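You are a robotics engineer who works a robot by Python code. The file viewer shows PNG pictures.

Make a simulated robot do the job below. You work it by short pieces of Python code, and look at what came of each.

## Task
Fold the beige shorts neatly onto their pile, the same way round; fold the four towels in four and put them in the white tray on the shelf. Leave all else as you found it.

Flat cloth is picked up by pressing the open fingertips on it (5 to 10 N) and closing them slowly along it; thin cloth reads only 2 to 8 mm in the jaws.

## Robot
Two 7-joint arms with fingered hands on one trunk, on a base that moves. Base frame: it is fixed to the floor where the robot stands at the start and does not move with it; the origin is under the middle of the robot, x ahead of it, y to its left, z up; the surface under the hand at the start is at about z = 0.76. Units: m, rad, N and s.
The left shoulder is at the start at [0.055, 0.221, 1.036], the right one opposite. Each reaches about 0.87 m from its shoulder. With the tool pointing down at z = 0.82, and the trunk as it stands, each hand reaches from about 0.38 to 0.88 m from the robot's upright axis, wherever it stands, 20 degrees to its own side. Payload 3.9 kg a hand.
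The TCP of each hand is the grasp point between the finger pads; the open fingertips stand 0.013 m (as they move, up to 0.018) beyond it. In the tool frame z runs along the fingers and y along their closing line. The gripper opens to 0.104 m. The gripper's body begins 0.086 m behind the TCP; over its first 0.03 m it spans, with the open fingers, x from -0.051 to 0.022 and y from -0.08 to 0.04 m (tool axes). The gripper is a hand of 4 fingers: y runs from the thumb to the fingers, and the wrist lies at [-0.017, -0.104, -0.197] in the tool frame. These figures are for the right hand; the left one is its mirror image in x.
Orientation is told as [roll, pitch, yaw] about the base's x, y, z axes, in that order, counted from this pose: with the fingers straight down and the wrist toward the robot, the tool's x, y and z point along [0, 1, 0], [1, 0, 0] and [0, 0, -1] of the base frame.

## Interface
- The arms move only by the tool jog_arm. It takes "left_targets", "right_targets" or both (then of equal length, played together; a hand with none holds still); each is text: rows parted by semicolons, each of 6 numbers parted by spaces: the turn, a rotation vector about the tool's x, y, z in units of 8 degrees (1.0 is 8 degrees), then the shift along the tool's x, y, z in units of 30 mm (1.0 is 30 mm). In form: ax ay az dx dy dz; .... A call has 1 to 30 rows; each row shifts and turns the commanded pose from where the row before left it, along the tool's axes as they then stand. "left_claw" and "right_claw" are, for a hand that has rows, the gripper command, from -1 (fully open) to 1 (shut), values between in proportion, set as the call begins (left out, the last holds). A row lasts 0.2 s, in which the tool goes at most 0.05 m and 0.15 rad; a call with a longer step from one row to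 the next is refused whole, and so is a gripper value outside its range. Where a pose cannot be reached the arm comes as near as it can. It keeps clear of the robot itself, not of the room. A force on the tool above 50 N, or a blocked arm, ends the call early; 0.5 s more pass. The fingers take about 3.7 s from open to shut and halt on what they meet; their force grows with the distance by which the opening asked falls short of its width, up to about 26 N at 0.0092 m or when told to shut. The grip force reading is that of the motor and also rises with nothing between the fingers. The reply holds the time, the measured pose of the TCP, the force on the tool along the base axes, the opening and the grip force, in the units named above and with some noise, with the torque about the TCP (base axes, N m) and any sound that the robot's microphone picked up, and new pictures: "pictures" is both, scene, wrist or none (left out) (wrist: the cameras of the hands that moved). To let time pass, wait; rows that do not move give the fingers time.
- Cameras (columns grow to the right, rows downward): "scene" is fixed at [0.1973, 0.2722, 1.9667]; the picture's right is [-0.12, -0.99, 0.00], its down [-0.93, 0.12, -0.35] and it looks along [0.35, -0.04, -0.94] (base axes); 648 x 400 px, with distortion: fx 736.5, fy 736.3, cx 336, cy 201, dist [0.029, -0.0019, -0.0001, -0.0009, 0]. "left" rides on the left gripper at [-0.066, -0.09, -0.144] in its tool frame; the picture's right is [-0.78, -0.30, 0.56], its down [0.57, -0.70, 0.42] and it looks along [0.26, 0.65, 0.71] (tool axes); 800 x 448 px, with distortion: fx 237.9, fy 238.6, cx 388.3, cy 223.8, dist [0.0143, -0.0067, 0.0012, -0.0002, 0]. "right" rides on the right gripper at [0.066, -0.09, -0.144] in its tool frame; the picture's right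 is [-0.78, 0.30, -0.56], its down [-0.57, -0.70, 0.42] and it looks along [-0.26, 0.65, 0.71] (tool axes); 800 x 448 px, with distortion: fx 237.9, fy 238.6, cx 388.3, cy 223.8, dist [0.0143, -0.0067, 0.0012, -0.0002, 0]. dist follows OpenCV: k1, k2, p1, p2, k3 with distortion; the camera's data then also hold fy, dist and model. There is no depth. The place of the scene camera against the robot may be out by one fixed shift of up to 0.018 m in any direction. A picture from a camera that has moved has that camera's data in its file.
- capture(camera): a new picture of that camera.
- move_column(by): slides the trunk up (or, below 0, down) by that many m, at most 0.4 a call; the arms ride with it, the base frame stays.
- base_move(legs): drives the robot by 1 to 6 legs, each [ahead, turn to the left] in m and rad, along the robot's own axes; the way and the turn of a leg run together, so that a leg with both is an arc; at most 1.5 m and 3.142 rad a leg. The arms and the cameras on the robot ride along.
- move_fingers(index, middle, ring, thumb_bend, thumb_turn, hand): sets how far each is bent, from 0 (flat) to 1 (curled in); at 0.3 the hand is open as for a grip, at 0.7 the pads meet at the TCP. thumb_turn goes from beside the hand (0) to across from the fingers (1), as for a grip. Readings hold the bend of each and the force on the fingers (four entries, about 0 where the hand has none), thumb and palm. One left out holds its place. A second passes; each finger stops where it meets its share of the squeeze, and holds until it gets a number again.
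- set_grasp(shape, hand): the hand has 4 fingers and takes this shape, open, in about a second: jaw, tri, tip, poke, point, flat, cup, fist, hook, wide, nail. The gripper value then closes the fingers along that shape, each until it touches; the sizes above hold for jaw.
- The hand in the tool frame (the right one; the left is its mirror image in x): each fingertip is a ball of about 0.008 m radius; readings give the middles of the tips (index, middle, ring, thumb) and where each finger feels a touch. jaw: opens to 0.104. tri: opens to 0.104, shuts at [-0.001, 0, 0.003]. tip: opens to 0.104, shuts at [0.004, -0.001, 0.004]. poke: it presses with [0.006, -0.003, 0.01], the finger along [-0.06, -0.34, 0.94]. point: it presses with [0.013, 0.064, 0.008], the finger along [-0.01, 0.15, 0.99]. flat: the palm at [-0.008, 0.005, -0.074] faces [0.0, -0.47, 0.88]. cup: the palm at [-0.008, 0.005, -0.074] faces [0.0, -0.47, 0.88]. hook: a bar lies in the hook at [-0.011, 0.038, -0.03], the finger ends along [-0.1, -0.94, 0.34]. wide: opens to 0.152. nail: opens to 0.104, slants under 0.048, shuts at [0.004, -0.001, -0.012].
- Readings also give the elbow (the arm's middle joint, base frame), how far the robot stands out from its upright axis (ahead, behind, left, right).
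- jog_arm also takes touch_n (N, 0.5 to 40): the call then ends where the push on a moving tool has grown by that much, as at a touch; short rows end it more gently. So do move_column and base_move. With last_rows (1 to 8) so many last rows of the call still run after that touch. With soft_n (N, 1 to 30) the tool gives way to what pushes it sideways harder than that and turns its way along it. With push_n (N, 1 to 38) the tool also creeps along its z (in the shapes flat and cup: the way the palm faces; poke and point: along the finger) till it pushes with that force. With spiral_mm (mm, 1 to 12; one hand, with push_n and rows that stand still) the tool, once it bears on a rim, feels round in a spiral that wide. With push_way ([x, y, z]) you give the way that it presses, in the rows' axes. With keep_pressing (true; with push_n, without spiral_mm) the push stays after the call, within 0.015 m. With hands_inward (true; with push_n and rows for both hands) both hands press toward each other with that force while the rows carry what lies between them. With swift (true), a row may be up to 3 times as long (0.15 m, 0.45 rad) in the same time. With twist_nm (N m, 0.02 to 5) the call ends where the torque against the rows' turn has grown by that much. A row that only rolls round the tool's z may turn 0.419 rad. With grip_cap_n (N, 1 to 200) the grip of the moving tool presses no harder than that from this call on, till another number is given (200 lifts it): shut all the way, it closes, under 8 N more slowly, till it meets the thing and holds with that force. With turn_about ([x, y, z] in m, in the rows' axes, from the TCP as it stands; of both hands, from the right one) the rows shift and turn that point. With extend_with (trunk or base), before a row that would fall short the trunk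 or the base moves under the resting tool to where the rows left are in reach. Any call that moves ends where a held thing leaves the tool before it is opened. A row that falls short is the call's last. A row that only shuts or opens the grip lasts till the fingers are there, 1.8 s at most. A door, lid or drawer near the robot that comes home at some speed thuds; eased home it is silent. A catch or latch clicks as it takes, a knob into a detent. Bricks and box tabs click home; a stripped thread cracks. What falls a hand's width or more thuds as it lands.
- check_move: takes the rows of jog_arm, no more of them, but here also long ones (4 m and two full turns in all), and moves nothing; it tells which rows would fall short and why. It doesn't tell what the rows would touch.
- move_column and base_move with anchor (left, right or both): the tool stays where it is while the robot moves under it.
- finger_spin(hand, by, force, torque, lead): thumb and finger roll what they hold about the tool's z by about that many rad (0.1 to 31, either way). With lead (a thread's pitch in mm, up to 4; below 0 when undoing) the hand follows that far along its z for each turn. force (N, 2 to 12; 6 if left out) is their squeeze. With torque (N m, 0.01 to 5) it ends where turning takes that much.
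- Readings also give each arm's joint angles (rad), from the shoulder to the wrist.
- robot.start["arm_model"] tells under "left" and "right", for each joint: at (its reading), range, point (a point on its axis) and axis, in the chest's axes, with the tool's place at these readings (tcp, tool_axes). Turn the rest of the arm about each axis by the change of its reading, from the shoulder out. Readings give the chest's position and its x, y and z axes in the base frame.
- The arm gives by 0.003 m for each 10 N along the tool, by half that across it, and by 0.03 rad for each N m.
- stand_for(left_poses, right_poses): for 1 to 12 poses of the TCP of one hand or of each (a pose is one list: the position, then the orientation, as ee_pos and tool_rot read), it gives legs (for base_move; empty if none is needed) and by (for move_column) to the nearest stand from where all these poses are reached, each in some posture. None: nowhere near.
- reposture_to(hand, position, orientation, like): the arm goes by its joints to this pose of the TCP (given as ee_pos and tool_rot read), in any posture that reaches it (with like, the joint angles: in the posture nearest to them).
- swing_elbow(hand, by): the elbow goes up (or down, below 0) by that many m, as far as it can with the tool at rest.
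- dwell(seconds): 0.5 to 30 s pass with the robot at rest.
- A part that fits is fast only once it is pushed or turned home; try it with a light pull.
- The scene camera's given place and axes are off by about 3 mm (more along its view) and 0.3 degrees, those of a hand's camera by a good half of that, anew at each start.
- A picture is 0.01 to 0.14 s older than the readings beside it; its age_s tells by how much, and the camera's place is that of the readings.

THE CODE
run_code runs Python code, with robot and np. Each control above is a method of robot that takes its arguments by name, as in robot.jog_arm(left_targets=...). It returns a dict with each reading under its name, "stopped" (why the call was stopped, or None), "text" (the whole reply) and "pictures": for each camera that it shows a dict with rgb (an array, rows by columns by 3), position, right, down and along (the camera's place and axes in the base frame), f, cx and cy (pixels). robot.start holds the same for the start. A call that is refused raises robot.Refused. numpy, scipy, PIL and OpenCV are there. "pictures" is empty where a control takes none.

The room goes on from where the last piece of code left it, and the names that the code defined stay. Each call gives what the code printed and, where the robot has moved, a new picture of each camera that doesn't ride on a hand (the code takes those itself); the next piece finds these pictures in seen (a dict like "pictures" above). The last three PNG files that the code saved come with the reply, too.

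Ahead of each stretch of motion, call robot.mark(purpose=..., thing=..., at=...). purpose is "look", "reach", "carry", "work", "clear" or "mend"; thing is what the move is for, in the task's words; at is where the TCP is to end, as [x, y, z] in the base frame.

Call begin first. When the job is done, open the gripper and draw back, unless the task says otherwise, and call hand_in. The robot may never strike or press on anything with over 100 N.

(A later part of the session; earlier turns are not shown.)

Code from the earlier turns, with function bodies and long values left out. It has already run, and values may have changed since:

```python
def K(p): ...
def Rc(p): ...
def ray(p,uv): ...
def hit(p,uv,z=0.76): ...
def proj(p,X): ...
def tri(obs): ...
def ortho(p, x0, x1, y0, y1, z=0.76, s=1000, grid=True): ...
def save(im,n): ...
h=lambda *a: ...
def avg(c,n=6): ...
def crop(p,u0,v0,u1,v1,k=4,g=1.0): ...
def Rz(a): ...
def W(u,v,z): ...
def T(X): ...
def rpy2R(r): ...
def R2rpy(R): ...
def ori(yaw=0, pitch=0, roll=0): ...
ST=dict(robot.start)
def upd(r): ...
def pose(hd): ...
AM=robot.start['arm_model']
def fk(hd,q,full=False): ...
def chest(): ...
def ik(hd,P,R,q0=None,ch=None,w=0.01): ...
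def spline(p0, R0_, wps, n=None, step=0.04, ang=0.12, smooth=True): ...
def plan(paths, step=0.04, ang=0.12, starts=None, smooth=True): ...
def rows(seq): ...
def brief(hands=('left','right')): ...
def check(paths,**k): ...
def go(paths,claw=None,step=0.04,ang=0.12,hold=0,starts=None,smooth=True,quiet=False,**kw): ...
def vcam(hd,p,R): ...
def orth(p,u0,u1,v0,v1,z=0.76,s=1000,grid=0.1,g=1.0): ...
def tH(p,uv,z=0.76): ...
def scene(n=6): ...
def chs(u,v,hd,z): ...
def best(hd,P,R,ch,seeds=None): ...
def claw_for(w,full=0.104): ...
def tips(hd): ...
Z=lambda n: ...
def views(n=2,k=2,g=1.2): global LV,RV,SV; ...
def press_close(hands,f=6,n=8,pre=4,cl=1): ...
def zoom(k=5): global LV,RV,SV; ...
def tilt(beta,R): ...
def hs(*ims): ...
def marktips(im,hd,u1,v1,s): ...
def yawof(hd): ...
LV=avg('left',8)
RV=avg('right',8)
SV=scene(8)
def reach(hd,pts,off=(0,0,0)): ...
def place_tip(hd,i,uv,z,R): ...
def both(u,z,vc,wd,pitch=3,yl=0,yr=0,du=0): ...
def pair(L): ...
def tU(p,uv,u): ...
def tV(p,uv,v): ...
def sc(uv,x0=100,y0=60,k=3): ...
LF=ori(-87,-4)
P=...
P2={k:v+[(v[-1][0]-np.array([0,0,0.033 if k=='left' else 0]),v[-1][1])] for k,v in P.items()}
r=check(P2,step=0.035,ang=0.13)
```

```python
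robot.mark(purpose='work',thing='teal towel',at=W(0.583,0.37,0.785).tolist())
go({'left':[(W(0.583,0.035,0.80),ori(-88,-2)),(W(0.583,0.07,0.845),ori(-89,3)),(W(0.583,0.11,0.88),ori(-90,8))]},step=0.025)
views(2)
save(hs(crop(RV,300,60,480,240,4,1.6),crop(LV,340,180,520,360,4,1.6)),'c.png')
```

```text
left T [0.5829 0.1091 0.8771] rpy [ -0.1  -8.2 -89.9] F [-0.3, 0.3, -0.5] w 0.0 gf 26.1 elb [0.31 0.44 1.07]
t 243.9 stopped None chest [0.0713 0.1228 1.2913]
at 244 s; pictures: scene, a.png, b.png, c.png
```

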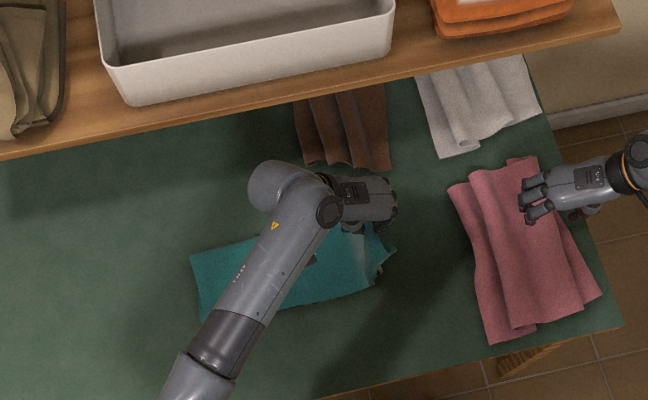

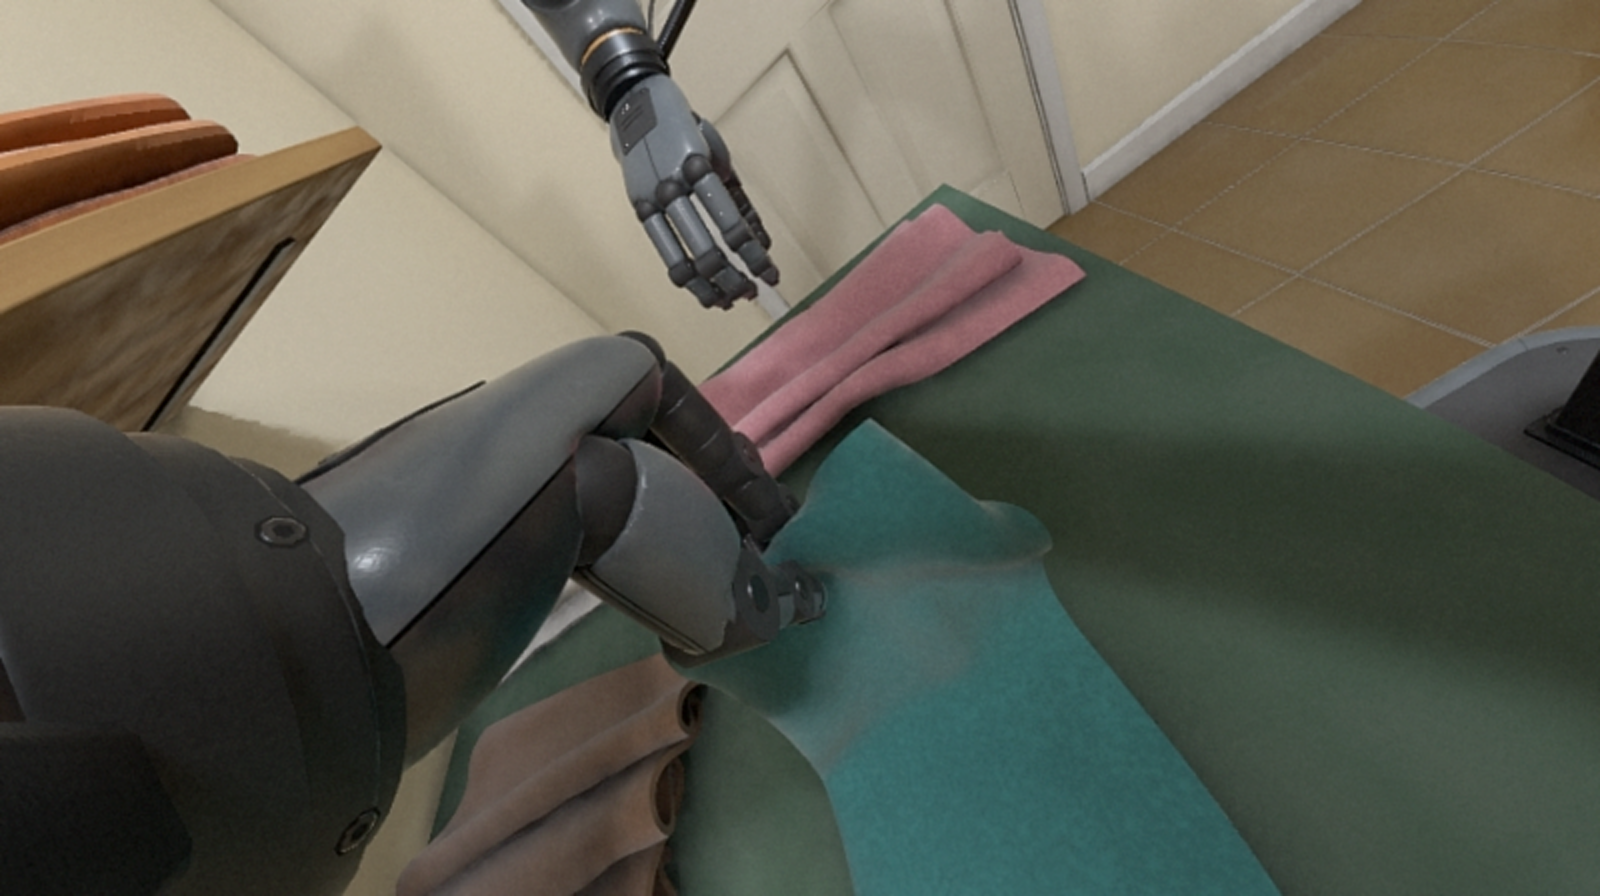

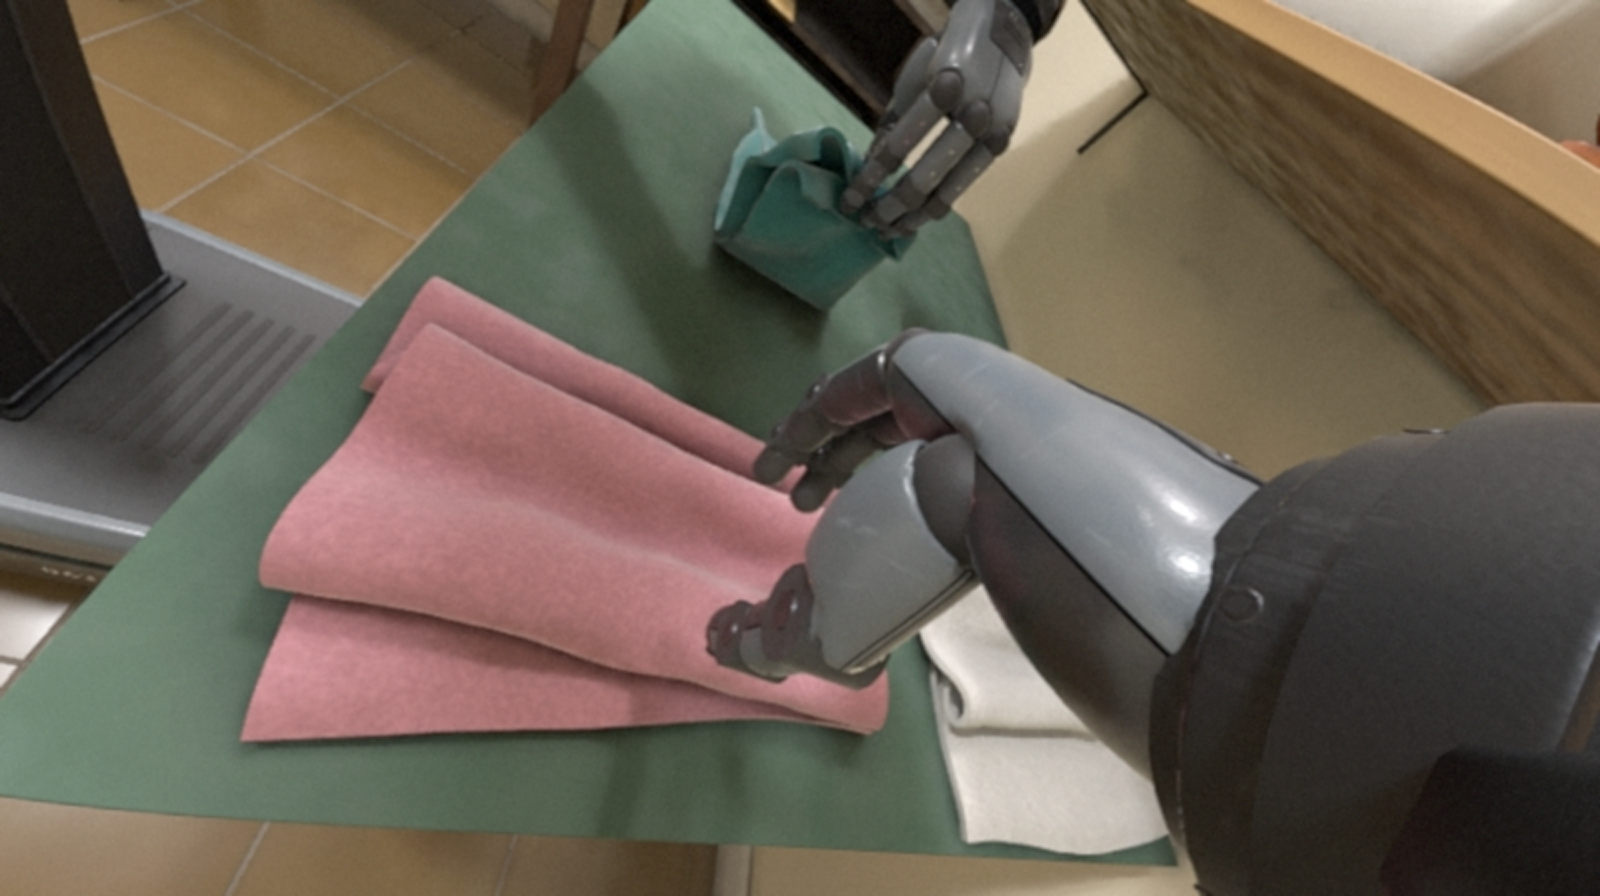

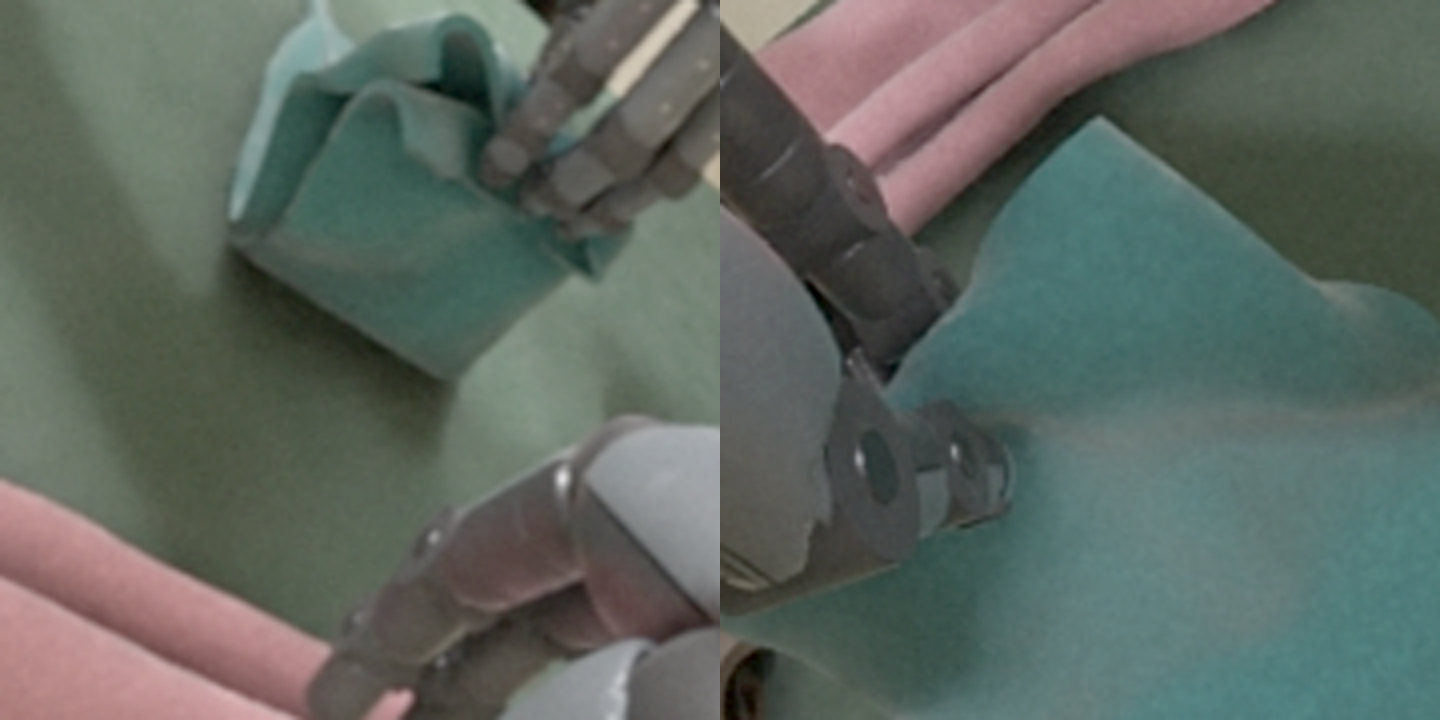

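```python
P={'left':[(W(0.582,0.16,0.903),ori(-90,15)),(W(0.581,0.22,0.903),ori(-90,23)),(W(0.579,0.28,0.875),ori(-90,30)),(W(0.578,0.325,0.835),ori(-90,33)),(W(0.577,0.347,0.803),ori(-90,33))],
   'right':[(W(0.54,-0.14,0.862),ori(77,3)),(W(0.545,-0.09,0.863),ori(80,3)),(W(0.55,-0.03,0.86),ori(83,3)),(W(0.555,0.02,0.855),ori(85,3)),(W(0.56,0.05,0.85),ori(85,3))]}
r=check(P,step=0.025)
if 'every row' in r['text']:
    go(P,step=0.025)
    views(2)
    save(orth(SV,0.4,0.8,-0.1,0.55,0.77,1600,0.05,1.3),'c.png')
```

```text
12 rows: every row is in reach
left fingertips at the last pose, as now bent (base frame): [[0.529, 0.406, 0.8], [0.547, 0.407, 0.799], [0.565, 0.41, 0.802], [0.535, 0.423, 0.789]]
right fingertips at the last pose, as now bent (base frame): [[0.54, 0.143, 0.848], [0.561, 0.144, 0.848], [0.582, 0.144, 0.852], [0.552, 0.077, 0.845]]
left T [0.5768 0.3465 0.8024] rpy [ -0.4 -32.9 -90. ] F [0.1, 0.1, -0.3] w 0.0 gf 26.0 elb [0.29 0.48 1.08]
right T [0.5592 0.0502 0.85  ] rpy [-0.1 -3.  84.7] F [0.5, -0.1, -0.2] w 0.0481 gf 0.1 elb [ 0.38 -0.29  1.24]
t 247.4 stopped None chest [0.0716 0.1227 1.2904]
at 247 s; pictures: scene, a.png, b.png, c.png
```

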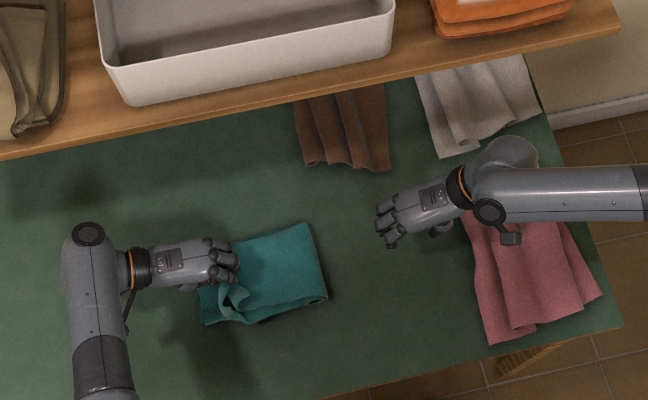

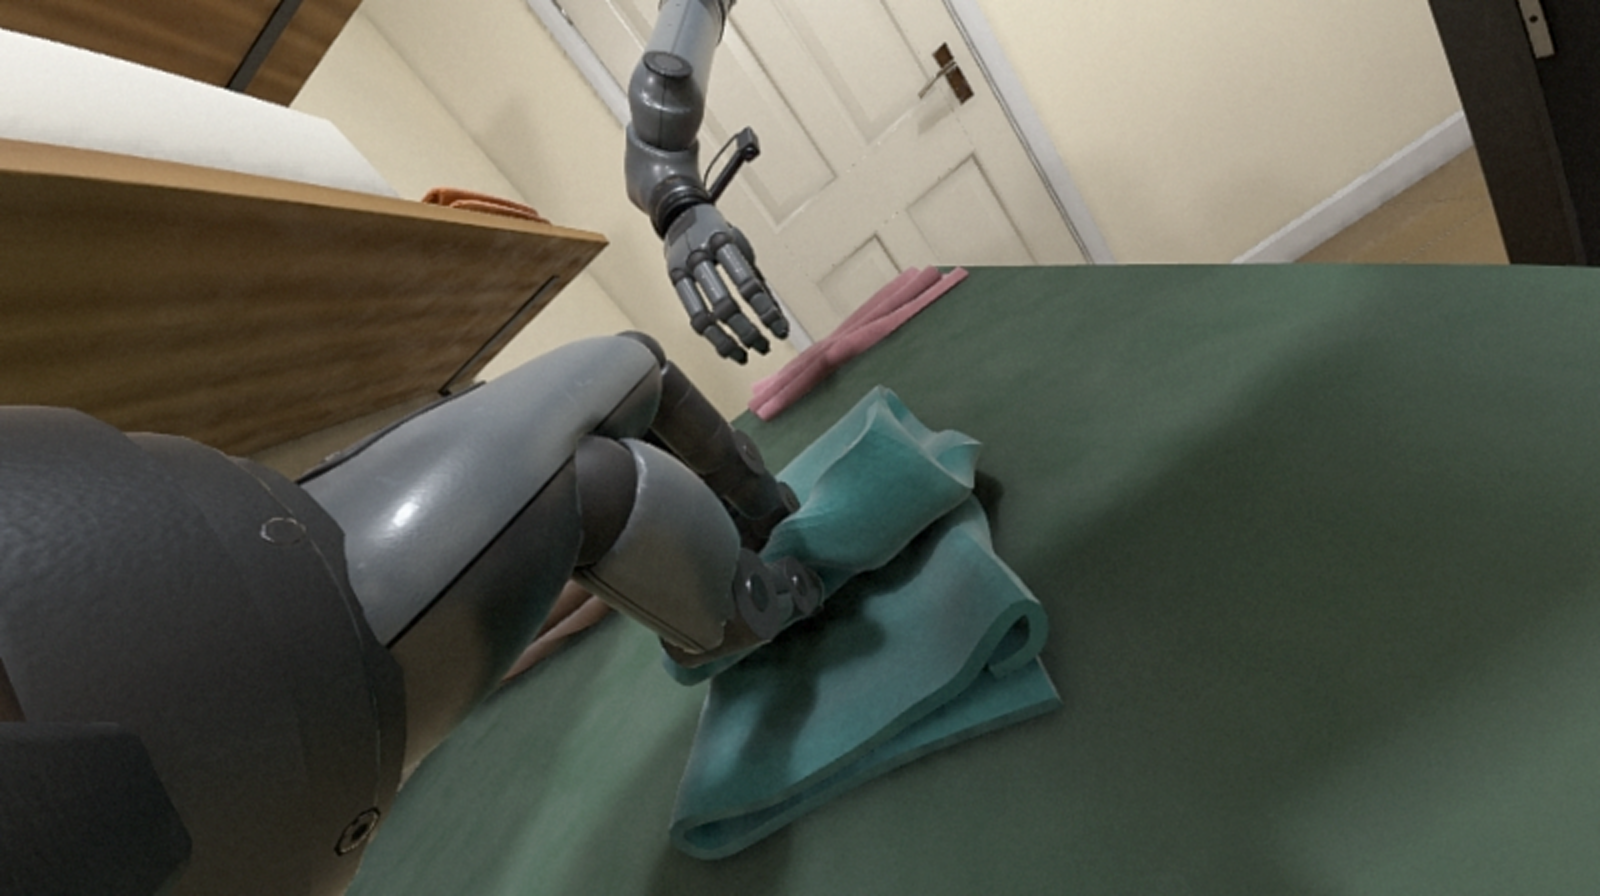

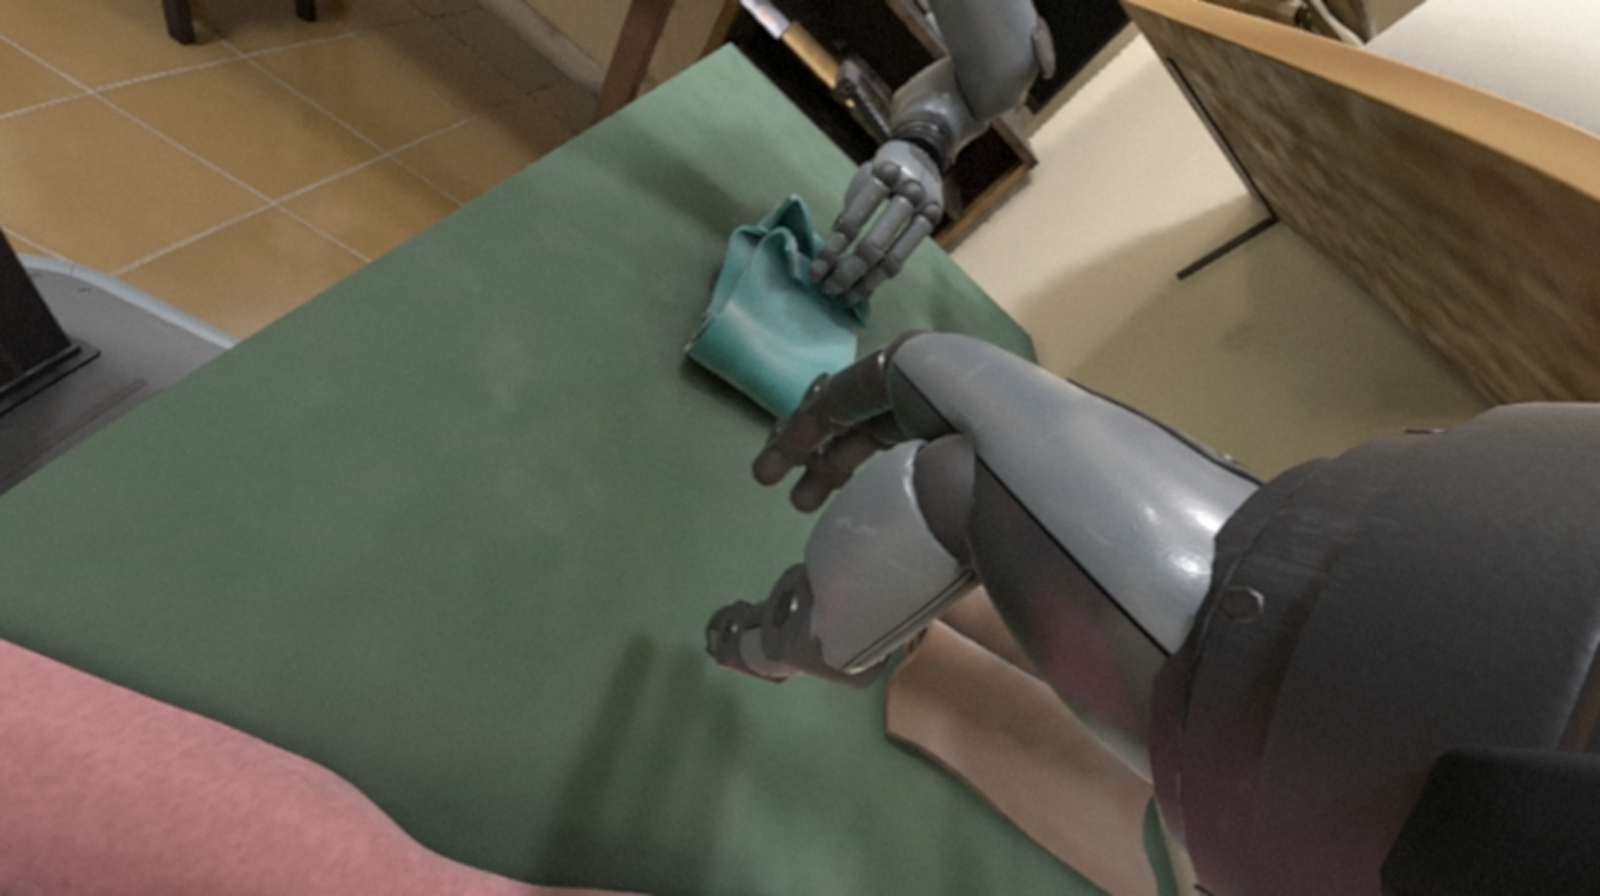

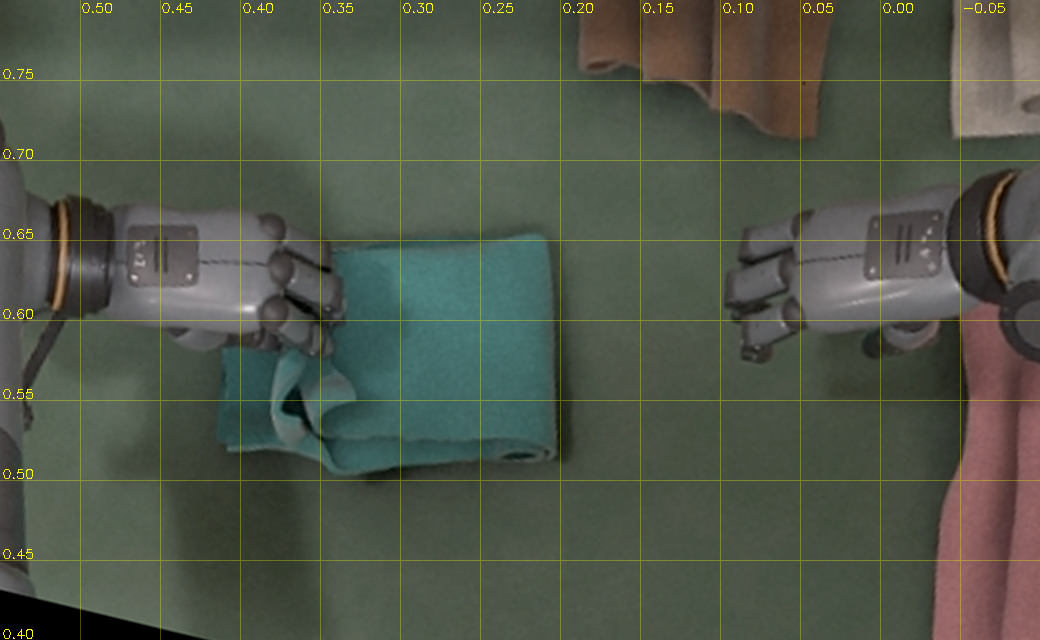

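```python
go({'left':[(W(0.578,0.349,0.791),ori(-90,22))]},step=0.01,quiet=True)
robot.mark(purpose='clear',thing='teal towel',at=W(0.56,0.50,0.85).tolist())
go({'left':[(W(0.578,0.363,0.791),ori(-90,10))]},step=0.003,claw={'left':claw_for(0.036)})
print(tips('left').round(3))
go({'left':[(W(0.578,0.40,0.789),ori(-90,4)),(W(0.578,0.44,0.79),ori(-90,3)),(W(0.572,0.475,0.81),ori(-88,3)),(W(0.56,0.50,0.85),ori(-85,3))]},step=0.018)
views(3)
save(orth(SV,0.4,0.8,-0.1,0.55,0.77,1600,0.05,1.3),'c.png')
```

```text
left T [0.5773 0.363  0.7897] rpy [ -0.1 -10.  -89.6] F [-0.2, 0.3, -0.9] w 0.036 gf 0.0 elb [0.26 0.51 1.08]
t 249.7 stopped None chest [0.0713 0.1228 1.2911]
[[0.569 0.337 0.79 ]
 [0.588 0.337 0.79 ]
 [0.609 0.337 0.793]
 [0.577 0.388 0.782]]
left T [0.5606 0.5005 0.8513] rpy [ -0.   -2.8 -85.2] F [0.2, 0.4, -0.4] w 0.036 gf 0.0 elb [0.23 0.57 1.12]
t 252.3 stopped None chest [0.0711 0.1231 1.291 ]
at 252 s; pictures: scene, a.png, b.png, c.png
```

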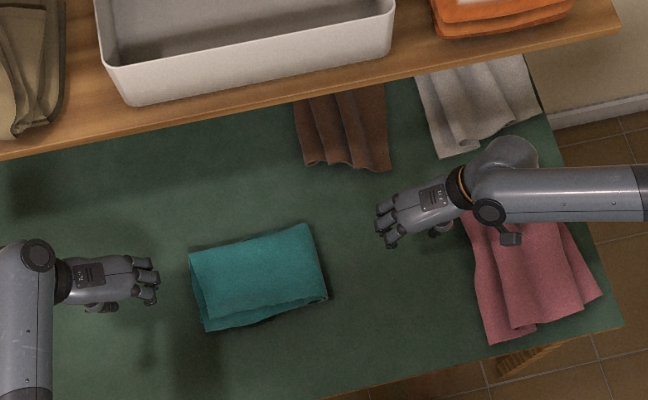

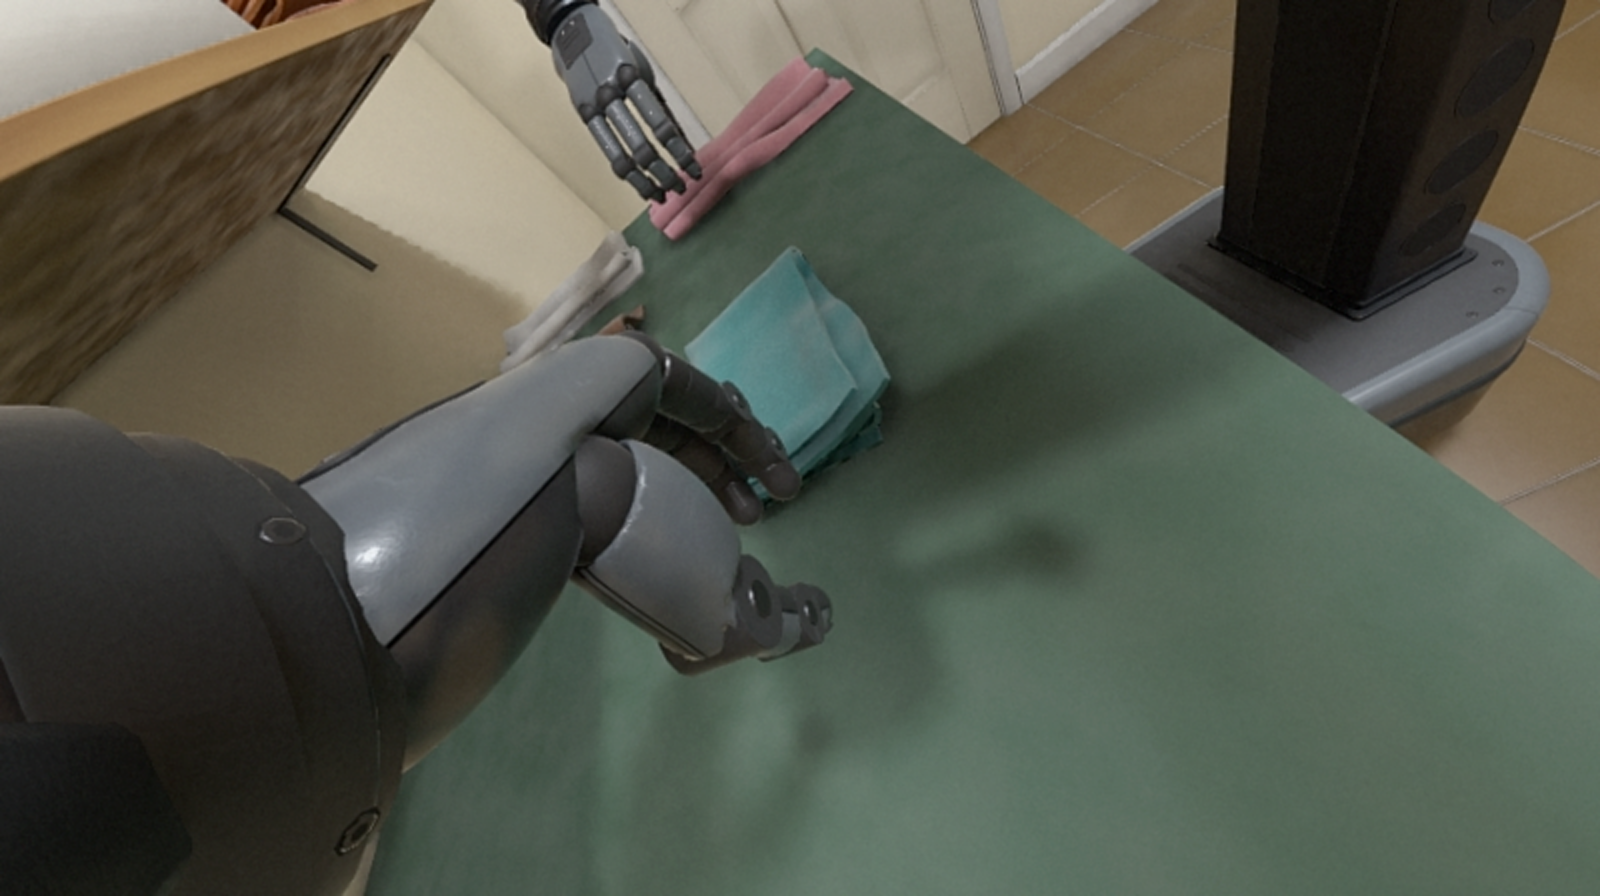

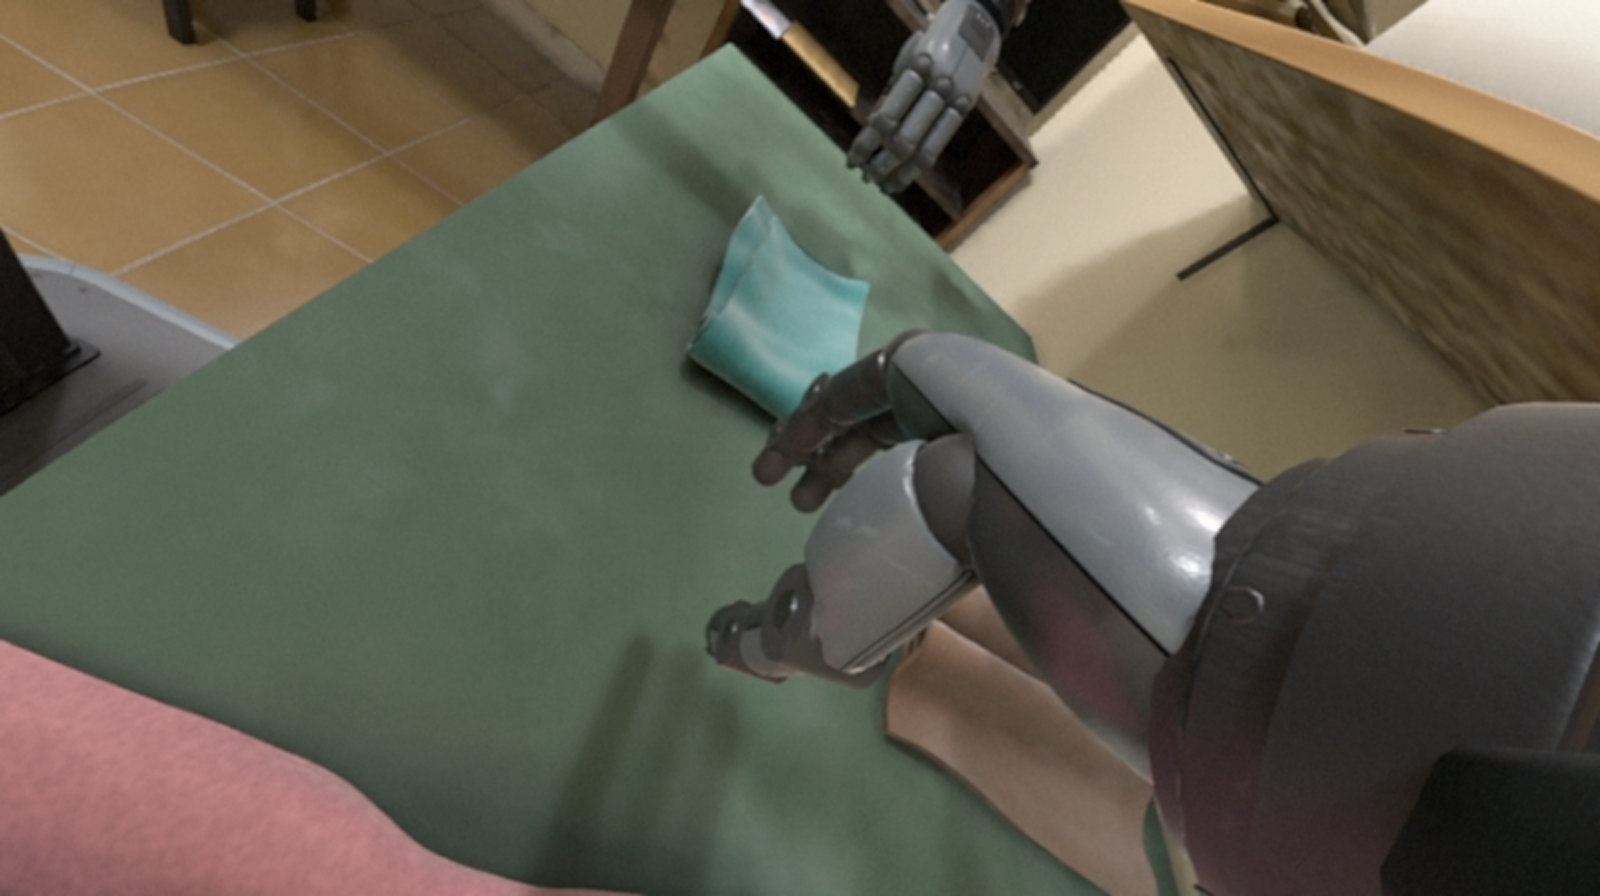

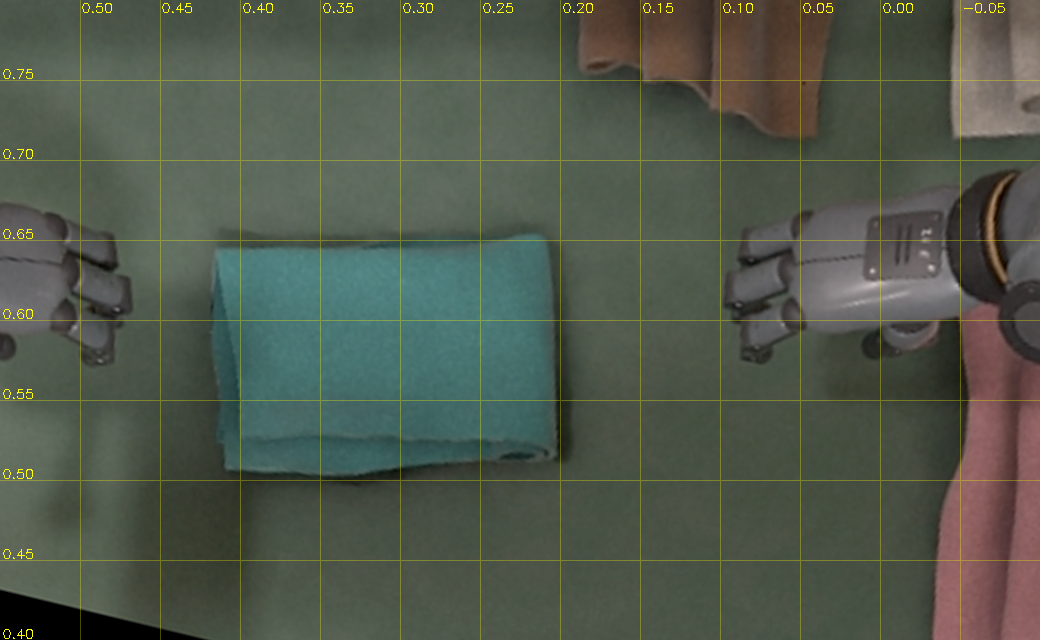

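```python
SV=scene(6)
save(crop(SV,60,0,440,130,4,1.0),'a.png')
save(orth(SV,0.70,0.90,0.0,0.47,1.195,2500,0.05,1.0),'b.png')
```

```text
at 252 s; pictures: a.png, b.png
```

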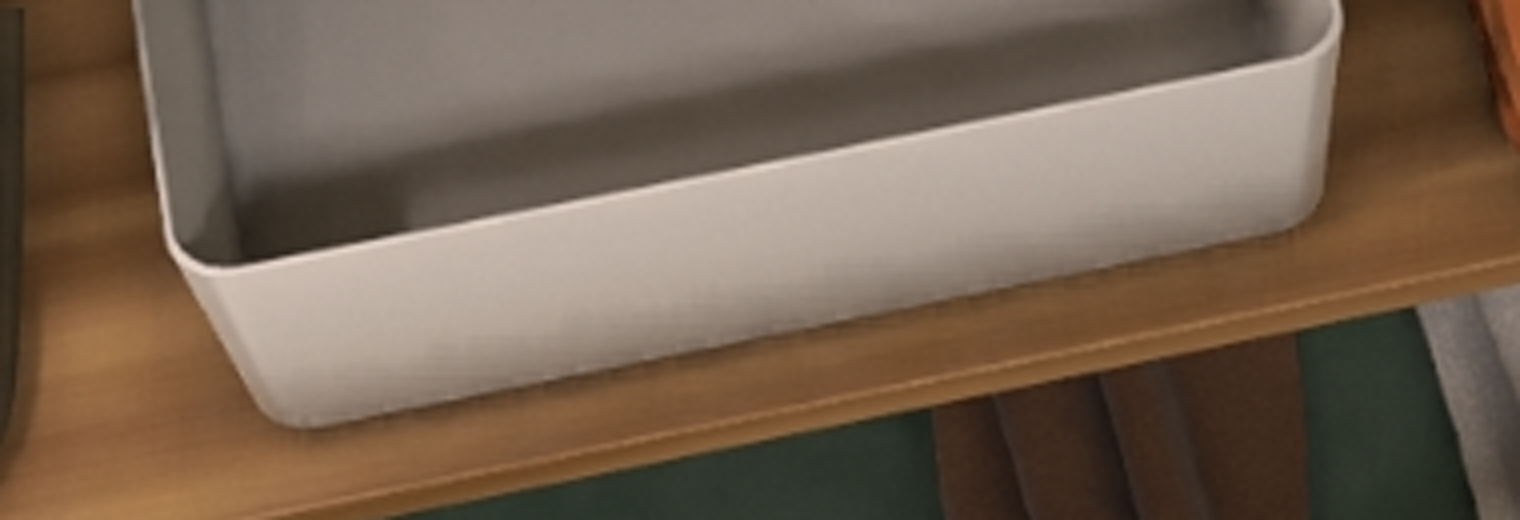

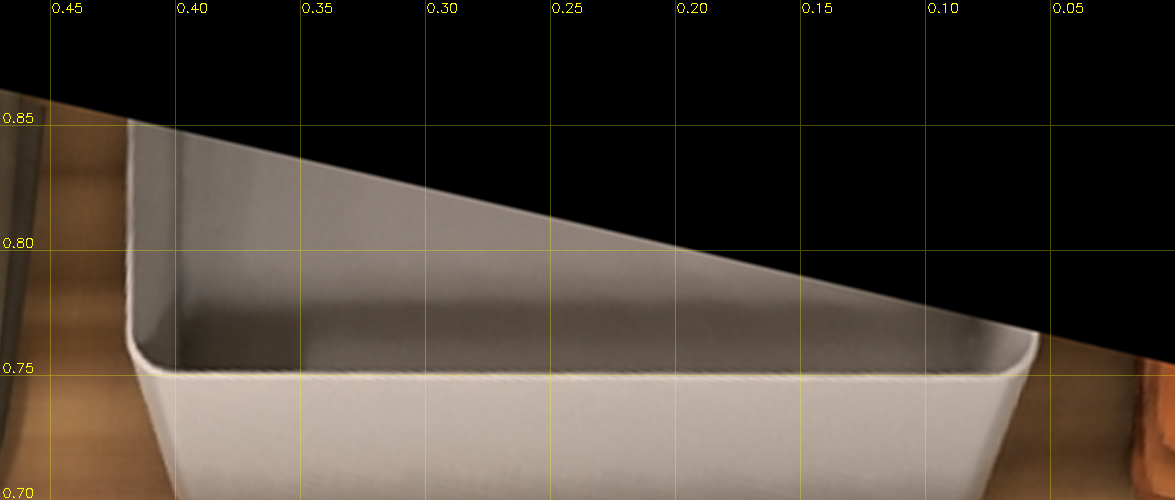

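```python
def traypath(v,yaw=0,dz=0):
    return [((0.70,v,1.385),ori(yaw,80)),((0.85,v,1.375),ori(yaw,75)),((0.965,v,1.33+dz),ori(yaw,65)),((0.97,v,1.275+dz),ori(yaw,50)),((0.92,v,1.215+dz),ori(yaw,30)),((0.86,v,1.16+dz),ori(yaw,12)),((0.825,v,1.125+dz),ori(yaw,0)),((0.825,v,1.21),ori(yaw,5))]
def iktest(hd,pts,ch,q=None):
    q=np.array(ST[hd+'_joint angles']) if q is None else q
    for p,R in pts:
        q,e,ea,J=ik(hd,W(*p),R,q,ch)
        print('  ',np.round(p,3),'err',round(e,3),round(ea,3),'q',q.round(2),'elb',T(J[3]).round(2),'wr',T(J[5]).round(2))
print(np.round(AM['right']['range'],2).tolist())
for u0 in [0.071,0.111]:
  for hd,v,yaw in [('right',0.15,8),('left',0.32,0)]:
    print(u0,hd);iktest(hd,traypath(v,yaw),chs(u0,0.122,1.5,1.291))
```

```text
[[-1.15, 2.97], [-0.4, 2.57], [-2.57, 2.57], [0.03, 2.51], [-2.86, 2.86], [-2.01, 2.01], [-3.0, 3.0]]
0.071 right
   [0.7   0.15  1.385] err 0.0 0.0 q [ 1.36  0.92 -1.02  2.13  2.8   1.33 -1.62] elb [ 0.42 -0.24  1.32] wr [0.49 0.1  1.32]
   [0.85  0.15  1.375] err 0.0 0.0 q [ 1.43  0.73 -1.04  1.55  2.81  0.95 -1.54] elb [ 0.44 -0.19  1.31] wr [0.64 0.1  1.33]
   [0.965 0.15  1.33 ] err 0.0 0.0 q [ 1.49  0.4  -0.89  0.81  2.83  0.52 -1.68] elb [ 0.46 -0.09  1.31] wr [0.75 0.1  1.32]
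   [0.97  0.15  1.275] err 0.001 0.016 q [ 1.33 -0.02  0.35  0.66  2.83  0.4  -2.97] elb [ 0.44 -0.02  1.24] wr [0.76 0.11 1.32]
   [0.92  0.15  1.215] err 0.004 0.066 q [ 1.26 -0.08  0.3   0.85  2.83  0.86 -2.97] elb [ 0.43 -0.01  1.22] wr [0.73 0.12 1.33]
   [0.86 0.15 1.16] err 0.006 0.097 q [ 1.21 -0.13  0.28  0.94  2.83  1.21 -2.97] elb [ 0.42 -0.    1.21] wr [0.72 0.14 1.33]
   [0.825 0.15  1.125] err 0.007 0.106 q [ 1.23 -0.14  0.31  0.88  2.83  1.38 -2.97] elb [0.42 0.   1.21] wr [0.72 0.14 1.32]
   [0.825 0.15  1.21 ] err 0.008 0.117 q [ 1.3  -0.12  0.31  0.98  2.83  1.47 -2.97] elb [0.43 0.01 1.23] wr [0.71 0.14 1.4 ]
0.071 left
   [0.7   0.32  1.385] err 0.0 0.001 q [ 0.47 -0.37  0.04  2.19 -0.1  -0.56 -0.3 ] elb [0.28 0.23 1.06] wr [0.49 0.34 1.32]
   [0.85  0.32  1.375] err 0.0 0.0 q [ 0.87 -0.25  0.31  1.6  -0.11 -0.4  -0.23] elb [0.36 0.26 1.12] wr [0.63 0.34 1.32]
   [0.965 0.32  1.33 ] err 0.0 0.0 q [ 1.23 -0.12  0.55  0.93 -0.19 -0.24 -0.19] elb [0.42 0.27 1.21] wr [0.74 0.34 1.32]
   [0.97  0.32  1.275] err 0.0 0.0 q [ 1.28 -0.1   0.61  0.82 -0.33 -0.44 -0.09] elb [0.43 0.27 1.23] wr [0.75 0.34 1.32]
   [0.92  0.32  1.215] err 0.0 0.0 q [ 1.25 -0.17  0.64  0.98 -0.39 -0.87 -0.11] elb [0.42 0.26 1.21] wr [0.73 0.34 1.33]
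   [0.86 0.32 1.16] err 0.0 0.0 q [ 1.22 -0.22  0.66  1.07 -0.46 -1.2  -0.13] elb [0.41 0.25 1.2 ] wr [0.72 0.34 1.33]
   [0.825 0.32  1.125] err 0.0 0.0 q [ 1.22 -0.22  0.68  1.04 -0.49 -1.38 -0.12] elb [0.41 0.25 1.2 ] wr [0.72 0.34 1.32]
   [0.825 0.32  1.21 ] err 0.0 0.0 q [ 1.31 -0.2   0.67  1.11 -0.49 -1.46 -0.13] elb [0.42 0.25 1.23] wr [0.7  0.34 1.4 ]
0.111 right
   [0.7   0.15  1.385] err 0.0 0.0 q [ 1.34  0.93 -0.98  2.26  2.82  1.42 -1.68] elb [ 0.46 -0.24  1.31] wr [0.49 0.1  1.32]
   [0.85  0.15  1.375] err 0.0 0.0 q [ 1.37  0.79 -0.99  1.72  2.83  1.04 -1.61] elb [ 0.48 -0.21  1.31] wr [0.64 0.1  1.33]
   [0.965 0.15  1.33 ] err 0.0 0.001 q [ 1.25  0.41 -0.58  1.14  2.83  0.61 -2.02] elb [ 0.49 -0.12  1.24] wr [0.75 0.1  1.32]
   [0.97  0.15  1.275] err 0.002 0.038 q [ 1.13 -0.1   0.25  1.04  2.83  0.58 -2.97] elb [ 0.46 -0.01  1.19] wr [0.76 0.11 1.32]
   [0.92  0.15  1.215] err 0.005 0.08 q [ 1.09 -0.13  0.2   1.16  2.83  1.   -2.97] elb [ 0.45 -0.01  1.17] wr [0.73 0.13 1.33]
   [0.86 0.15 1.16] err 0.007 0.106 q [ 1.04 -0.17  0.18  1.23  2.83  1.35 -2.97] elb [ 0.44 -0.    1.16] wr [0.72 0.14 1.33]
   [0.825 0.15  1.125] err 0.008 0.117 q [ 1.05 -0.19  0.2   1.19  2.83  1.52 -2.97] elb [0.44 0.   1.16] wr [0.72 0.14 1.32]
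   [0.825 0.15  1.21 ] err 0.008 0.125 q [ 1.16 -0.17  0.21  1.26  2.83  1.6  -2.97] elb [0.45 0.01 1.19] wr [0.7  0.14 1.4 ]
0.111 left
   [0.7   0.32  1.385] err 0.0 0.001 q [ 0.36 -0.37 -0.06  2.32 -0.15 -0.62 -0.28] elb [0.29 0.24 1.05] wr [0.49 0.34 1.32]
   [0.85  0.32  1.375] err 0.0 0.0 q [ 0.75 -0.26  0.22  1.77 -0.14 -0.47 -0.19] elb [0.38 0.26 1.1 ] wr [0.63 0.34 1.32]
   [0.965 0.32  1.33 ] err 0.0 0.0 q [ 1.06 -0.16  0.41  1.21 -0.2  -0.36 -0.12] elb [0.44 0.27 1.16] wr [0.74 0.34 1.32]
   [0.97  0.32  1.275] err 0.0 0.0 q [ 1.1  -0.15  0.44  1.14 -0.26 -0.59 -0.07] elb [0.45 0.27 1.18] wr [0.75 0.34 1.32]
   [0.92  0.32  1.215] err 0.0 0.0 q [ 1.07 -0.2   0.46  1.25 -0.31 -1.01 -0.09] elb [0.44 0.26 1.17] wr [0.73 0.34 1.33]
   [0.86 0.32 1.16] err 0.0 0.0 q [ 1.04 -0.24  0.47  1.33 -0.37 -1.34 -0.11] elb [0.43 0.25 1.16] wr [0.72 0.34 1.33]
   [0.825 0.32  1.125] err 0.0 0.0 q [ 1.04 -0.25  0.49  1.3  -0.4  -1.52 -0.11] elb [0.43 0.25 1.16] wr [0.72 0.34 1.32]
   [0.825 0.32  1.21 ] err 0.0 0.0 q [ 1.15 -0.22  0.48  1.36 -0.4  -1.6  -0.11] elb [0.44 0.25 1.19] wr [0.7  0.34 1.4 ]
at 252 s; pictures: none, as the robot has not moved
```

```python
def traypath(v,yaw=0,dz=0):
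    return [((0.60,v,1.20),ori(yaw-20,45)),((0.68,v,1.36),ori(yaw,60)),((0.76,v,1.365),ori(yaw,58)),((0.79,v,1.30+dz),ori(yaw,48)),((0.84,v,1.235+dz),ori(yaw,35)),((0.90,v,1.17+dz),ori(yaw,22)),((0.95,v,1.125+dz),ori(yaw,15))]
for u0,v,yaw in [(0.10,0.325,0),(0.10,0.15,-5),(0.115,0.15,-5)]:
    print(u0,v);iktest('left',traypath(v,yaw),chs(u0,0.122,1.5,1.291))
print(ST['left_joint angles'],ST['right_joint angles'])
print([k for k in ST.keys()])
```

```text
0.1 0.325
   [0.6   0.325 1.2  ] err 0.0 0.002 q [-0.33  1.44 -0.01  2.48 -0.23 -0.43  1.53] elb [0.14 0.63 1.25] wr [0.41 0.41 1.26]
   [0.68  0.325 1.36 ] err 0.0 0.0 q [ 0.54  1.23 -0.42  2.39 -0.1  -1.07  1.34] elb [0.28 0.61 1.22] wr [0.46 0.34 1.37]
   [0.76  0.325 1.365] err 0.0 0.0 q [ 0.76  1.1  -0.55  2.11 -0.04 -0.98  1.26] elb [0.34 0.58 1.22] wr [0.54 0.34 1.38]
   [0.79  0.325 1.3  ] err 0.0 0.0 q [ 0.79  1.06 -0.64  2.01  0.07 -0.98  1.2 ] elb [0.35 0.57 1.22] wr [0.57 0.34 1.35]
   [0.84  0.325 1.235] err 0.0 0.0 q [ 0.91  0.95 -0.74  1.77  0.29 -0.98  1.06] elb [0.38 0.54 1.22] wr [0.64 0.34 1.34]
   [0.9   0.325 1.17 ] err 0.0 0.0 q [ 1.07  0.77 -0.83  1.37  0.54 -0.95  0.85] elb [0.42 0.49 1.23] wr [0.73 0.34 1.31]
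   [0.95  0.325 1.125] err 0.0 0.0 q [ 1.24  0.55 -0.9   0.88  0.72 -0.85  0.63] elb [0.46 0.42 1.25] wr [0.8  0.34 1.29]
0.1 0.15
   [0.6  0.15 1.2 ] err 0.0 0.001 q [-0.07 -0.28 -0.6   2.46 -0.17 -1.1  -0.18] elb [0.17 0.25 1.02] wr [0.41 0.26 1.27]
   [0.68 0.15 1.36] err 0.0 0.0 q [ 0.48 -0.37 -0.45  2.12 -0.68 -1.03  0.23] elb [0.3  0.22 1.06] wr [0.46 0.19 1.37]
   [0.76  0.15  1.365] err 0.0 0.0 q [ 0.71 -0.32 -0.24  1.86 -0.57 -0.96  0.27] elb [0.35 0.23 1.09] wr [0.54 0.19 1.38]
   [0.79 0.15 1.3 ] err 0.0 0.0 q [ 0.71 -0.32 -0.19  1.75 -0.51 -1.01  0.27] elb [0.35 0.23 1.09] wr [0.58 0.19 1.35]
   [0.84  0.15  1.235] err 0.0 0.0 q [ 0.84 -0.28 -0.08  1.49 -0.41 -1.08  0.28] elb [0.38 0.24 1.12] wr [0.64 0.18 1.34]
   [0.9  0.15 1.17] err 0.0 0.0 q [ 1.07 -0.18  0.01  1.04 -0.27 -1.05  0.34] elb [0.42 0.25 1.17] wr [0.73 0.18 1.31]
   [0.95  0.15  1.125] err 0.0 0.002 q [ 1.47 -0.05 -0.24  0.27  0.12 -0.76  0.47] elb [0.46 0.25 1.28] wr [0.8  0.18 1.29]
0.115 0.15
   [0.6  0.15 1.2 ] err 0.003 0.008 q [-0.17 -0.37 -0.67  2.48 -0.22 -1.1  -0.27] elb [0.17 0.22 1.03] wr [0.42 0.25 1.27]
   [0.68 0.15 1.36] err 0.0 0.0 q [ 0.45 -0.37 -0.49  2.16 -0.7  -1.05  0.23] elb [0.31 0.22 1.06] wr [0.46 0.19 1.37]
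   [0.76  0.15  1.365] err 0.0 0.0 q [ 0.67 -0.33 -0.27  1.91 -0.58 -0.99  0.26] elb [0.36 0.23 1.09] wr [0.54 0.19 1.38]
   [0.79 0.15 1.3 ] err 0.0 0.0 q [ 0.67 -0.33 -0.22  1.8  -0.53 -1.04  0.25] elb [0.36 0.23 1.09] wr [0.58 0.19 1.35]
   [0.84  0.15  1.235] err 0.0 0.0 q [ 0.8  -0.29 -0.11  1.55 -0.42 -1.11  0.27] elb [0.39 0.24 1.11] wr [0.64 0.18 1.34]
   [0.9  0.15 1.17] err 0.0 0.0 q [ 1.02 -0.2  -0.01  1.13 -0.29 -1.09  0.32] elb [0.43 0.25 1.16] wr [0.73 0.18 1.31]
   [0.95  0.15  1.125] err 0.0 0.0 q [ 1.3  -0.1   0.    0.56 -0.14 -0.91  0.4 ] elb [0.47 0.25 1.23] wr [0.8  0.18 1.29]
[0.264, 0.909, -0.267, 1.388, 1.639, -1.417, -1.497] [1.072, 1.019, -1.595, 1.831, 1.749, -0.442, -0.728]
['stopped', 'text', 'time', 'left_ee_pos', 'left_tool_rot', 'left_wrist_force', 'left_wrist_torque', 'left_gripper_width', 'left_gripper_force', 'left_shape', 'left_bend', 'left_finger forces', 'left_fingertips', 'left_joint angles', 'left_elbow', 'right_ee_pos', 'right_tool_rot', 'right_wrist_force', 'right_wrist_torque', 'right_gripper_width', 'right_gripper_force', 'right_shape', 'right_bend', 'right_finger forces', 'right_fingertips', 'right_joint angles', 'right_elbow', 'trunk travel left (down, up)', 'robot x, y, heading', 'stands out', 'chest position', 'chest axes', 'pictures', 'arm_model', "left joints allow a turn about the tool's z of", "right joints allow a turn about the tool's z of", 'left_mean force', 'right_mean force', 'left_touch', 'right_touch', 'stopped in row 3 (left hand)']
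at 252 s; pictures: none, as the robot has not moved
```

```python
LC=ori(-88,-8)
P={'left':[(W(0.572,0.38,0.855),ori(-87,-2)),(W(0.582,0.255,0.84),ori(-88,-7)),(W(0.583,0.226,0.81),LC)],
   'right':[(W(0.53,-0.04,0.86),ori(65,3)),(W(0.48,-0.14,0.865),ori(38,3)),(W(0.45,-0.19,0.865),ori(20,3))]}
r=check(P,step=0.035,ang=0.13)
if 'every row' in r['text']:
    robot.mark(purpose='reach',thing='teal towel',at=W(0.583,0.226,0.775).tolist())
    go(P,claw={'left':claw_for(0.05)},step=0.035,ang=0.13)
    views(3)
    print(tips('left').round(3),ST['right_joint angles'])
```

```text
10 rows: every row is in reach
left fingertips at the last pose, as now bent (base frame): [[0.55, 0.261, 0.803], [0.57, 0.264, 0.803], [0.59, 0.267, 0.806], [0.551, 0.314, 0.811]]
right fingertips at the last pose, as now bent (base frame): [[0.495, -0.117, 0.864], [0.504, -0.136, 0.864], [0.513, -0.155, 0.868], [0.439, -0.156, 0.861]]
left T [0.5822 0.2257 0.8108] rpy [ -0.2   7.8 -88.2] F [0.0, 0.5, -0.5] w 0.0484 gf 0.0 elb [0.29 0.47 1.07]
right T [ 0.4507 -0.1906  0.8659] rpy [-0.2 -3.  20.1] F [0.5, 0.0, -0.5] w 0.0481 gf 0.0 elb [ 0.1  -0.38  1.25]
t 254.8 stopped None chest [0.0708 0.1227 1.291 ]
[[0.574 0.193 0.802]
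 [0.594 0.194 0.802]
 [0.615 0.194 0.806]
 [0.581 0.26  0.813]] [-0.55, 1.456, -0.435, 2.185, 0.002, -0.326, 1.1]
at 255 s; pictures: scene, a.png, b.png
```

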